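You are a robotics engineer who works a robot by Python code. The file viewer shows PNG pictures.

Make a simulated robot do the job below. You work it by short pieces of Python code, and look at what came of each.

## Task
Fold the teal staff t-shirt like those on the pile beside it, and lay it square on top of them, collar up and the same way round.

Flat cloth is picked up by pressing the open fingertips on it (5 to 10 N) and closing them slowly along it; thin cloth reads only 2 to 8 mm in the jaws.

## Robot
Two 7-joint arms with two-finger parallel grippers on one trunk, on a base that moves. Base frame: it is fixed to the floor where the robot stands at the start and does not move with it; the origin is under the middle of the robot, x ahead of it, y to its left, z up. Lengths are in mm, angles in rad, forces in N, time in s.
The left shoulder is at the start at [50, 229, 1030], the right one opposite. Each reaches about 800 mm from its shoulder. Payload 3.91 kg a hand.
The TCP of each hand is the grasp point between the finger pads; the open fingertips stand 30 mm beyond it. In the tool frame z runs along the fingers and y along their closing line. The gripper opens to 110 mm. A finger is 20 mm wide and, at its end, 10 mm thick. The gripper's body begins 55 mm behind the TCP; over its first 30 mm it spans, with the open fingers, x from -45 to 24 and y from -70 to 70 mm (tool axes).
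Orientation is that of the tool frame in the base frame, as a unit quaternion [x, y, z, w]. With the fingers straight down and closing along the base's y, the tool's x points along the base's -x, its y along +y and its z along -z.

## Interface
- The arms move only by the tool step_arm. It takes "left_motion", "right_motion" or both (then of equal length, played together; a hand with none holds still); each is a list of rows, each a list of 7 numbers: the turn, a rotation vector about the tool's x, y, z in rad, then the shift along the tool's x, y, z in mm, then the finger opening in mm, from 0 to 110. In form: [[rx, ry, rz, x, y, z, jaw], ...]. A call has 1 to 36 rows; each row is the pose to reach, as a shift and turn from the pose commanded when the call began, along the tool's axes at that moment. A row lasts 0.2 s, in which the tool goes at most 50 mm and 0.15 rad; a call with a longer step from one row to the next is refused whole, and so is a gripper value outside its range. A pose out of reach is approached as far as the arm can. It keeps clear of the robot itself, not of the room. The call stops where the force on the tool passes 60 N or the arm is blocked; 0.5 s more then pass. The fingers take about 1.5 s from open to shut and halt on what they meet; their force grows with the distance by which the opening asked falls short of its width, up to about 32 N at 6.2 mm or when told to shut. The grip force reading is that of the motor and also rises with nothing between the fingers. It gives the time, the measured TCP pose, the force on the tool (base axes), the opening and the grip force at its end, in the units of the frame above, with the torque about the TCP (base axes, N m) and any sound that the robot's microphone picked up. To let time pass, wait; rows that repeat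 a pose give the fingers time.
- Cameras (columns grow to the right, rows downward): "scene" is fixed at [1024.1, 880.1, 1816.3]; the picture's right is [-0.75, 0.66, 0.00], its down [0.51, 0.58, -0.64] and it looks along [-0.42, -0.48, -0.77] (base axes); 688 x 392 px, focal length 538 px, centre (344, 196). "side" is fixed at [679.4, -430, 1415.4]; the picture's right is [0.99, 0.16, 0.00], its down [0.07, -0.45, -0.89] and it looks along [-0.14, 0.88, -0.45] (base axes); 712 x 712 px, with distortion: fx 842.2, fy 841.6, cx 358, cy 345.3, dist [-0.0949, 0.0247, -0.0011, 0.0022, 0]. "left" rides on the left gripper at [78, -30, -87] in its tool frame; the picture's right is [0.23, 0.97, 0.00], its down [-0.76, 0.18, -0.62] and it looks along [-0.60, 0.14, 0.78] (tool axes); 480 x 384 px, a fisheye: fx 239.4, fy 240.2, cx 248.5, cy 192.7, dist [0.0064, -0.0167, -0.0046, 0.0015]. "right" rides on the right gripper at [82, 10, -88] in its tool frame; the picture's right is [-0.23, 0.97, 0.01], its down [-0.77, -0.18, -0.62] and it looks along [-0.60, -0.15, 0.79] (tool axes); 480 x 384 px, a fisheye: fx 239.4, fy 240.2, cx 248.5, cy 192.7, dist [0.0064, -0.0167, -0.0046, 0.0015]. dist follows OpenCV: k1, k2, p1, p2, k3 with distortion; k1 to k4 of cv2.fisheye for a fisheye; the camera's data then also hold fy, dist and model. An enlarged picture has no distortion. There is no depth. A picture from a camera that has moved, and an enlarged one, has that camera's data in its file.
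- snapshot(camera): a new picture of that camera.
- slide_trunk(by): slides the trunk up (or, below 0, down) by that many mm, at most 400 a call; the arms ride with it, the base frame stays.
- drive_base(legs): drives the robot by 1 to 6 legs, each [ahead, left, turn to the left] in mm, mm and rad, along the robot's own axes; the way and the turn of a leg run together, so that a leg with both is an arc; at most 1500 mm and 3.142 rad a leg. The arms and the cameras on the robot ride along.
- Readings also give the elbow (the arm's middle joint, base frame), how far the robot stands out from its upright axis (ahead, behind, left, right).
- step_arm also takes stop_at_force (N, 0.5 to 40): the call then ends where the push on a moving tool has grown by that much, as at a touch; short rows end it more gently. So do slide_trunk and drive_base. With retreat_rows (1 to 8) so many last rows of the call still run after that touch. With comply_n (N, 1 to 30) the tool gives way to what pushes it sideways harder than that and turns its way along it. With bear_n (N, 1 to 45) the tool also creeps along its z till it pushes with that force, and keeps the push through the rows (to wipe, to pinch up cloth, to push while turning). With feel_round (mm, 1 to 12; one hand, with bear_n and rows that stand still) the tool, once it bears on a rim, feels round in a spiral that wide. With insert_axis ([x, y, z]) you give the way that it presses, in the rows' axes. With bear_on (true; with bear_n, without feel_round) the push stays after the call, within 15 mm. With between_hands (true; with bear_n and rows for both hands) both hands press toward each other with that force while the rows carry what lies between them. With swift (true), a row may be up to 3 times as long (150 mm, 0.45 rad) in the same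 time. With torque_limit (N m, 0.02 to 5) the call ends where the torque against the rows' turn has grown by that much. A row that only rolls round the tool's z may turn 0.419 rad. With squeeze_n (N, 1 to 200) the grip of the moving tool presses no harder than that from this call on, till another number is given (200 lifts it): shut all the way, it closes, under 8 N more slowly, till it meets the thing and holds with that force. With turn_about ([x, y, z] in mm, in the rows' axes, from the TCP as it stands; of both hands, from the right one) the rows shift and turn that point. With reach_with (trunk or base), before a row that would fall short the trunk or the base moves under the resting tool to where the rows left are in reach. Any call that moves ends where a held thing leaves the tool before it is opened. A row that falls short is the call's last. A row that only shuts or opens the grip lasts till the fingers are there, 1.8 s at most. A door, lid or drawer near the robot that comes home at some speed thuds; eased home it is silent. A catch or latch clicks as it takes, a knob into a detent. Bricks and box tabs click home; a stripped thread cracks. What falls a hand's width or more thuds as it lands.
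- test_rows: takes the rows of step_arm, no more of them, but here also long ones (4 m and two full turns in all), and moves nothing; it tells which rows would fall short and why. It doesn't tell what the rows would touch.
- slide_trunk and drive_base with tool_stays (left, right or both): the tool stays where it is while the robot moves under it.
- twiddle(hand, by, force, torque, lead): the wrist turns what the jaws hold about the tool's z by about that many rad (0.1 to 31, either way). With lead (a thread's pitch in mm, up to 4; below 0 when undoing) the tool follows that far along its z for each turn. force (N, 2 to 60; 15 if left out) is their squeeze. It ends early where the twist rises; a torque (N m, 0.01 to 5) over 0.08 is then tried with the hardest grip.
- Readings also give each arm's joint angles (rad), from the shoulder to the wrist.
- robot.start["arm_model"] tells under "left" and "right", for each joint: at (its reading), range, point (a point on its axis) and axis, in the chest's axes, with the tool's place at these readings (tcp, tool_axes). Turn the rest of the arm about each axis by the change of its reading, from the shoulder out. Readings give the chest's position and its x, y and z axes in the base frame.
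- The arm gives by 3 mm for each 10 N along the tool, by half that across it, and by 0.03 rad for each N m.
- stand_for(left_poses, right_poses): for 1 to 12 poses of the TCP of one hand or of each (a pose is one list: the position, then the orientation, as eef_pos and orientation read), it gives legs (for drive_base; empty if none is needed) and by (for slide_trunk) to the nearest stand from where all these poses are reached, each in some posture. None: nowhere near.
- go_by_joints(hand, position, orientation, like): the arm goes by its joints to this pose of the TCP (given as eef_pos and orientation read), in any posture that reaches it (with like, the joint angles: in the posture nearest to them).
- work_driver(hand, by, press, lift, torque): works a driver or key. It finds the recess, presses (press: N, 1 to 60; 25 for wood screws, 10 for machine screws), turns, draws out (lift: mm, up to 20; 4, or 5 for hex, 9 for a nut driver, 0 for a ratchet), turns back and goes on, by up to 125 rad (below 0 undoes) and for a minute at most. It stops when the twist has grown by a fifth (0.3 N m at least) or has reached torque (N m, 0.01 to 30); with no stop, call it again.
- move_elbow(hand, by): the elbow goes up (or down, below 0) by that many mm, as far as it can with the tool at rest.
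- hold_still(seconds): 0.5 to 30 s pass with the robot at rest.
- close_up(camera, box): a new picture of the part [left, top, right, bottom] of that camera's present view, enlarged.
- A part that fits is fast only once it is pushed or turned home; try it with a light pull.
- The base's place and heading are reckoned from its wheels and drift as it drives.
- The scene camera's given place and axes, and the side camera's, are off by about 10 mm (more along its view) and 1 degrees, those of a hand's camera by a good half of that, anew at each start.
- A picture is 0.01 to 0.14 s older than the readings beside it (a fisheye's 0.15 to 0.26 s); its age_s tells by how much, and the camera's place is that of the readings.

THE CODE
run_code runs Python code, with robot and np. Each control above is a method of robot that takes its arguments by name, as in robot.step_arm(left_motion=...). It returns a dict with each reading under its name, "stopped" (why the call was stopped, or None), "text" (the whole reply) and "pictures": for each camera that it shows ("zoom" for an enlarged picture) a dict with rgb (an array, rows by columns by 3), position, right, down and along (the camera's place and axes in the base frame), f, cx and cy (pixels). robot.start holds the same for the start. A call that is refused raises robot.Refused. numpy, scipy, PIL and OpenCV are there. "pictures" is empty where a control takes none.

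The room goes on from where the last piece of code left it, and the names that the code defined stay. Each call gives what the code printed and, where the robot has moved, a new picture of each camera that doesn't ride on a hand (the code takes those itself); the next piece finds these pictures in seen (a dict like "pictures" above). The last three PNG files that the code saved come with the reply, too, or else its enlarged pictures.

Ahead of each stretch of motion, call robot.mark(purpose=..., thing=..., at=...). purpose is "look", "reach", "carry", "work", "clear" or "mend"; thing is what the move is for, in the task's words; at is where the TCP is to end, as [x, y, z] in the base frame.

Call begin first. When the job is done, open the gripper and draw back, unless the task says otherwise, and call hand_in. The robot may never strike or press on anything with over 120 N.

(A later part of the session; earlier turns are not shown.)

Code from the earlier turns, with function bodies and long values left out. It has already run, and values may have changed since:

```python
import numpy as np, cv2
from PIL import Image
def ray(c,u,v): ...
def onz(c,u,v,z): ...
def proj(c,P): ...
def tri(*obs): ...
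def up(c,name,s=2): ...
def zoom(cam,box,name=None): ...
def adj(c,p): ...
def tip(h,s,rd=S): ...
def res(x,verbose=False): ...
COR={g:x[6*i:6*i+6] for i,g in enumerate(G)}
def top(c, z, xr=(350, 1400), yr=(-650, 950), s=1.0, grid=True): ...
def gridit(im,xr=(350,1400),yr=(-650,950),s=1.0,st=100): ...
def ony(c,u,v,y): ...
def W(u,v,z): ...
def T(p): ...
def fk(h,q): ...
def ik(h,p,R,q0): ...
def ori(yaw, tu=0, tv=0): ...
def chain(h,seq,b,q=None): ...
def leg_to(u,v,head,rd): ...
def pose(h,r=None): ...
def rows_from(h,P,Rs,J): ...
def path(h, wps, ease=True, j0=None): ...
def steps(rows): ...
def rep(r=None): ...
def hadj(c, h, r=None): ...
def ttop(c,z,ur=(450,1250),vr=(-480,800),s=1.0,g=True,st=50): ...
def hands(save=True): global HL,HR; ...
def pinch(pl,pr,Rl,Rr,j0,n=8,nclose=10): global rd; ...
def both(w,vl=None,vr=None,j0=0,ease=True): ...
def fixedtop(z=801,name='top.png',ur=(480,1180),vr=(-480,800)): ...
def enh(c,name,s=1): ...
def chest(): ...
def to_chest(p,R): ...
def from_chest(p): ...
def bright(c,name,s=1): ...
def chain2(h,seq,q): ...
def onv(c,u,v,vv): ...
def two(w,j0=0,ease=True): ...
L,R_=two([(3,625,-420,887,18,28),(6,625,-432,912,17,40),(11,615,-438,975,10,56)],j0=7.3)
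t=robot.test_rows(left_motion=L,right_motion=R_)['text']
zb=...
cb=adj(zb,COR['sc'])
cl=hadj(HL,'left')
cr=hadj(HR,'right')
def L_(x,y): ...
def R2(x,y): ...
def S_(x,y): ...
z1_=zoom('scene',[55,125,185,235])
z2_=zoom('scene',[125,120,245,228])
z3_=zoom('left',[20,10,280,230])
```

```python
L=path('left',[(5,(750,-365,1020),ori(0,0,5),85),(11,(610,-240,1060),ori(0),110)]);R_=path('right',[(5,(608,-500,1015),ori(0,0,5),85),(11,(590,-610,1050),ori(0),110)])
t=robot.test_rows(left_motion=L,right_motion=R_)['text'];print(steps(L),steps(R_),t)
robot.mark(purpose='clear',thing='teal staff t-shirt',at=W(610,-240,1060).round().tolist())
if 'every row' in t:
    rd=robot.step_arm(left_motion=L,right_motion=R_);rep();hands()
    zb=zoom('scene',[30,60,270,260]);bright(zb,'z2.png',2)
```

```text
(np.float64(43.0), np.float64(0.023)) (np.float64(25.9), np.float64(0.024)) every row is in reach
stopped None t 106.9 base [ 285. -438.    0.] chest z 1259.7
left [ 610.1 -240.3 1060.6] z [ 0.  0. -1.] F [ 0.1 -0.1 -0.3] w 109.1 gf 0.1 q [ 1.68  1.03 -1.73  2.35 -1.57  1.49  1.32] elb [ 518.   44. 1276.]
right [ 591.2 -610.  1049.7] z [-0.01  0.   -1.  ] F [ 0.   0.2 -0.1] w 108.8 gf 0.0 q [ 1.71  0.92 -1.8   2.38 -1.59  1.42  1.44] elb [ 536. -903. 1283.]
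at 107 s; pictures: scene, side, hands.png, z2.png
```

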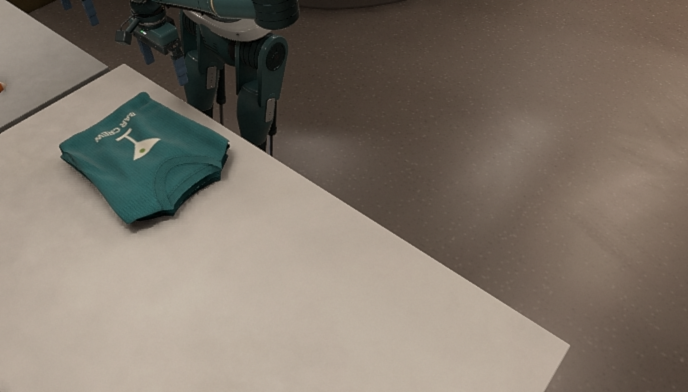

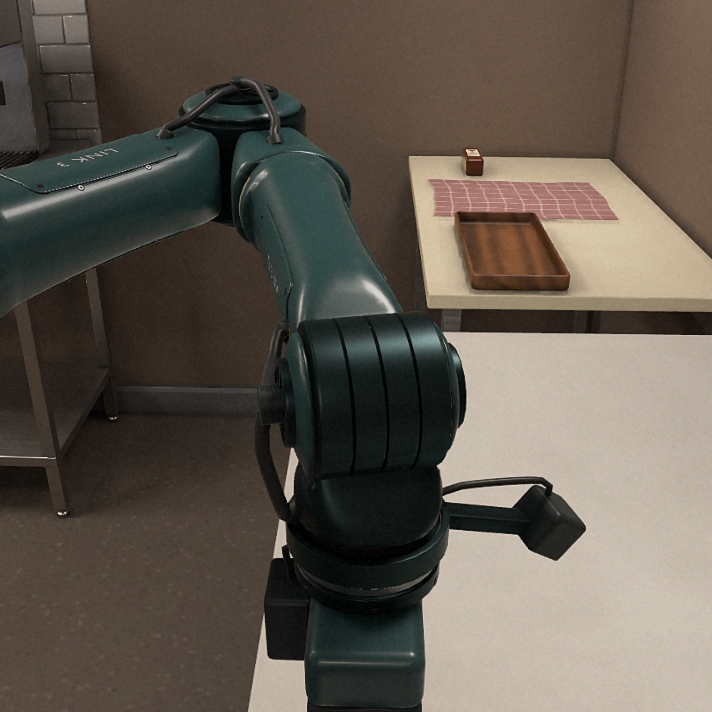

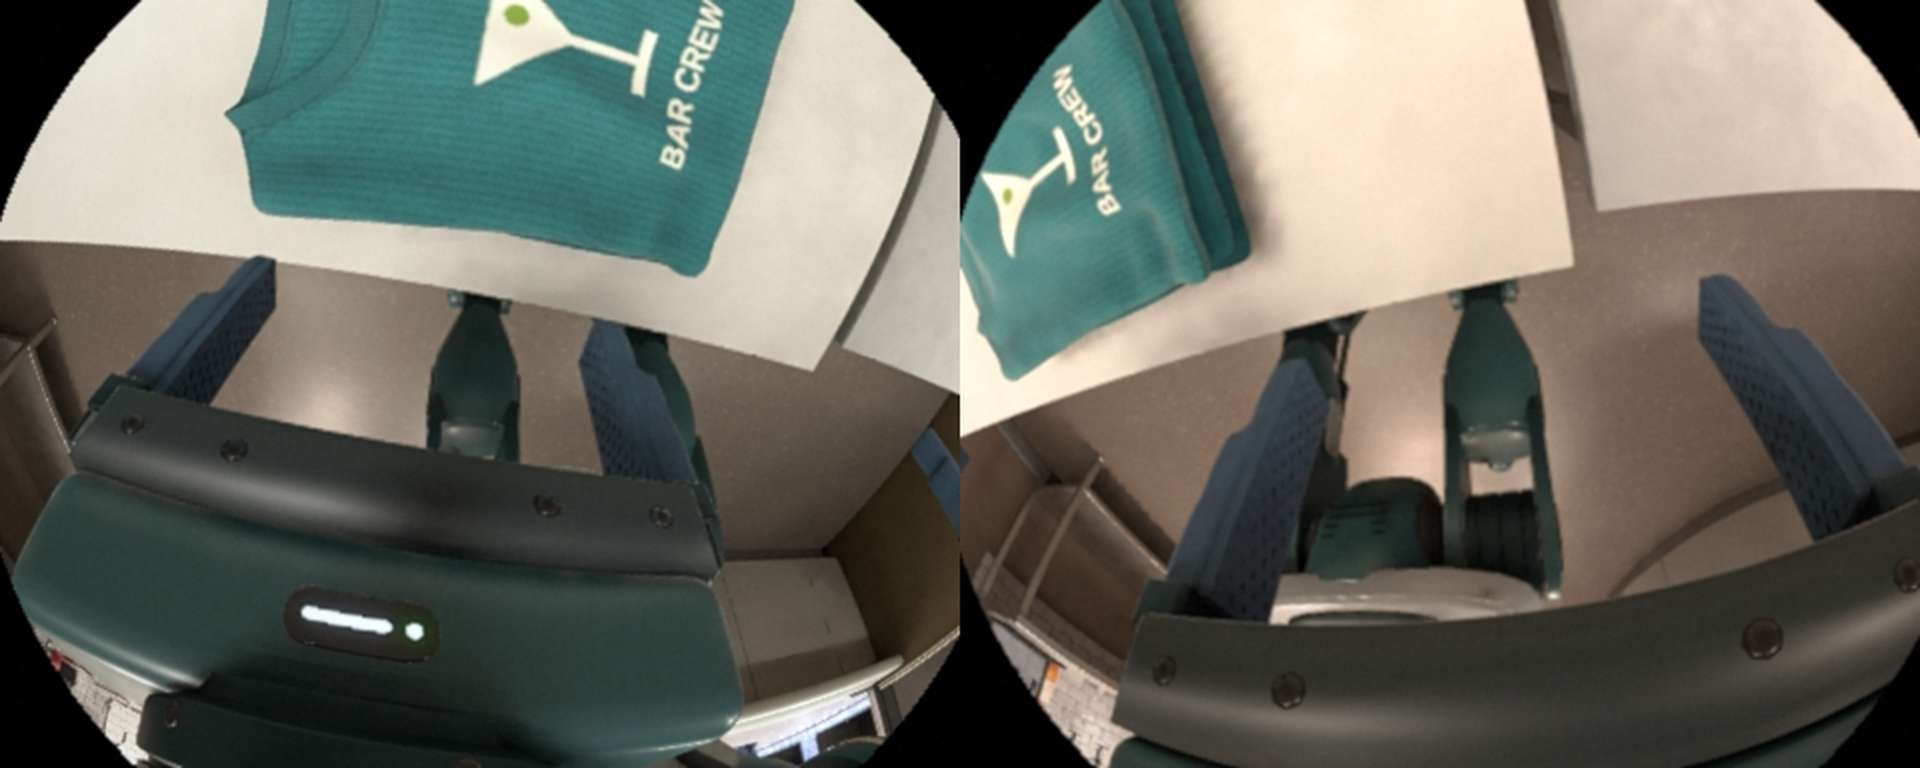

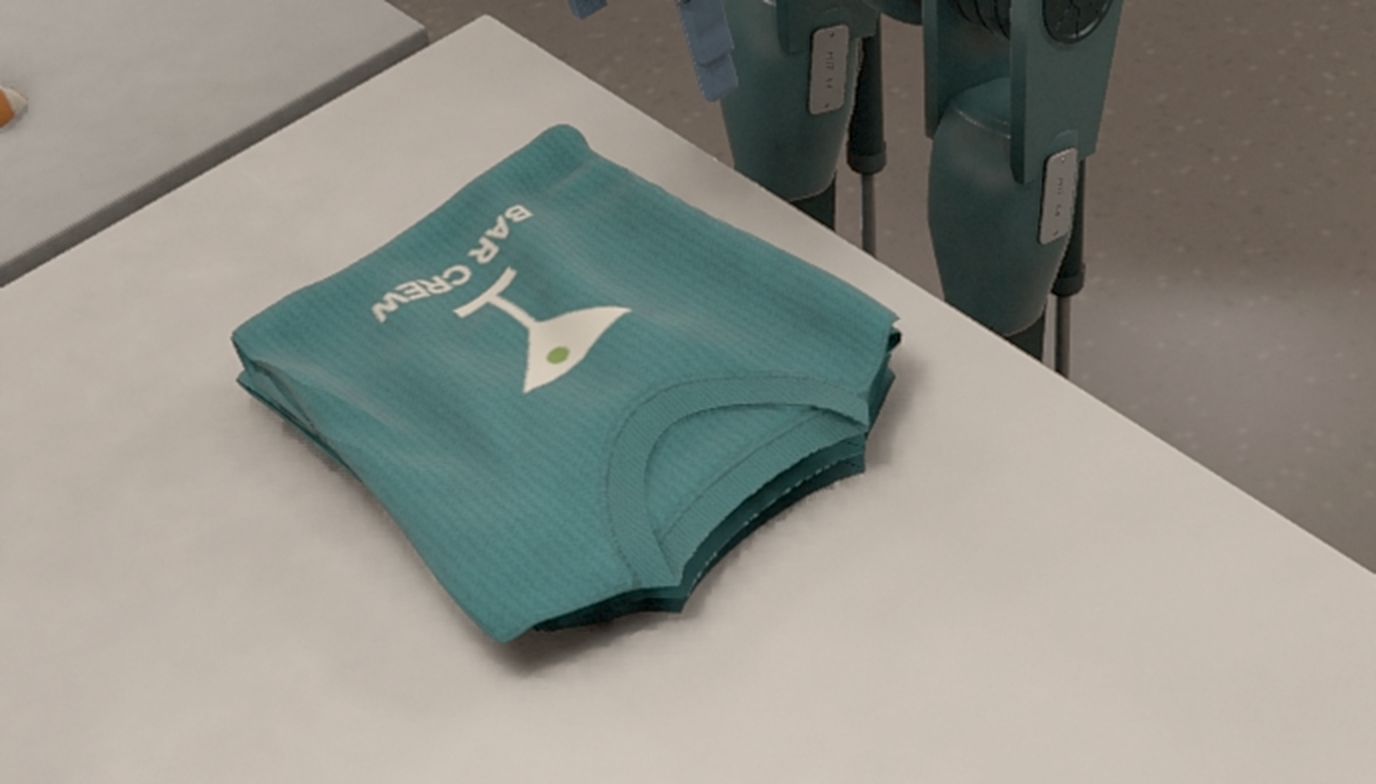

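Request:
hand_in()

```text
Handed in.
```

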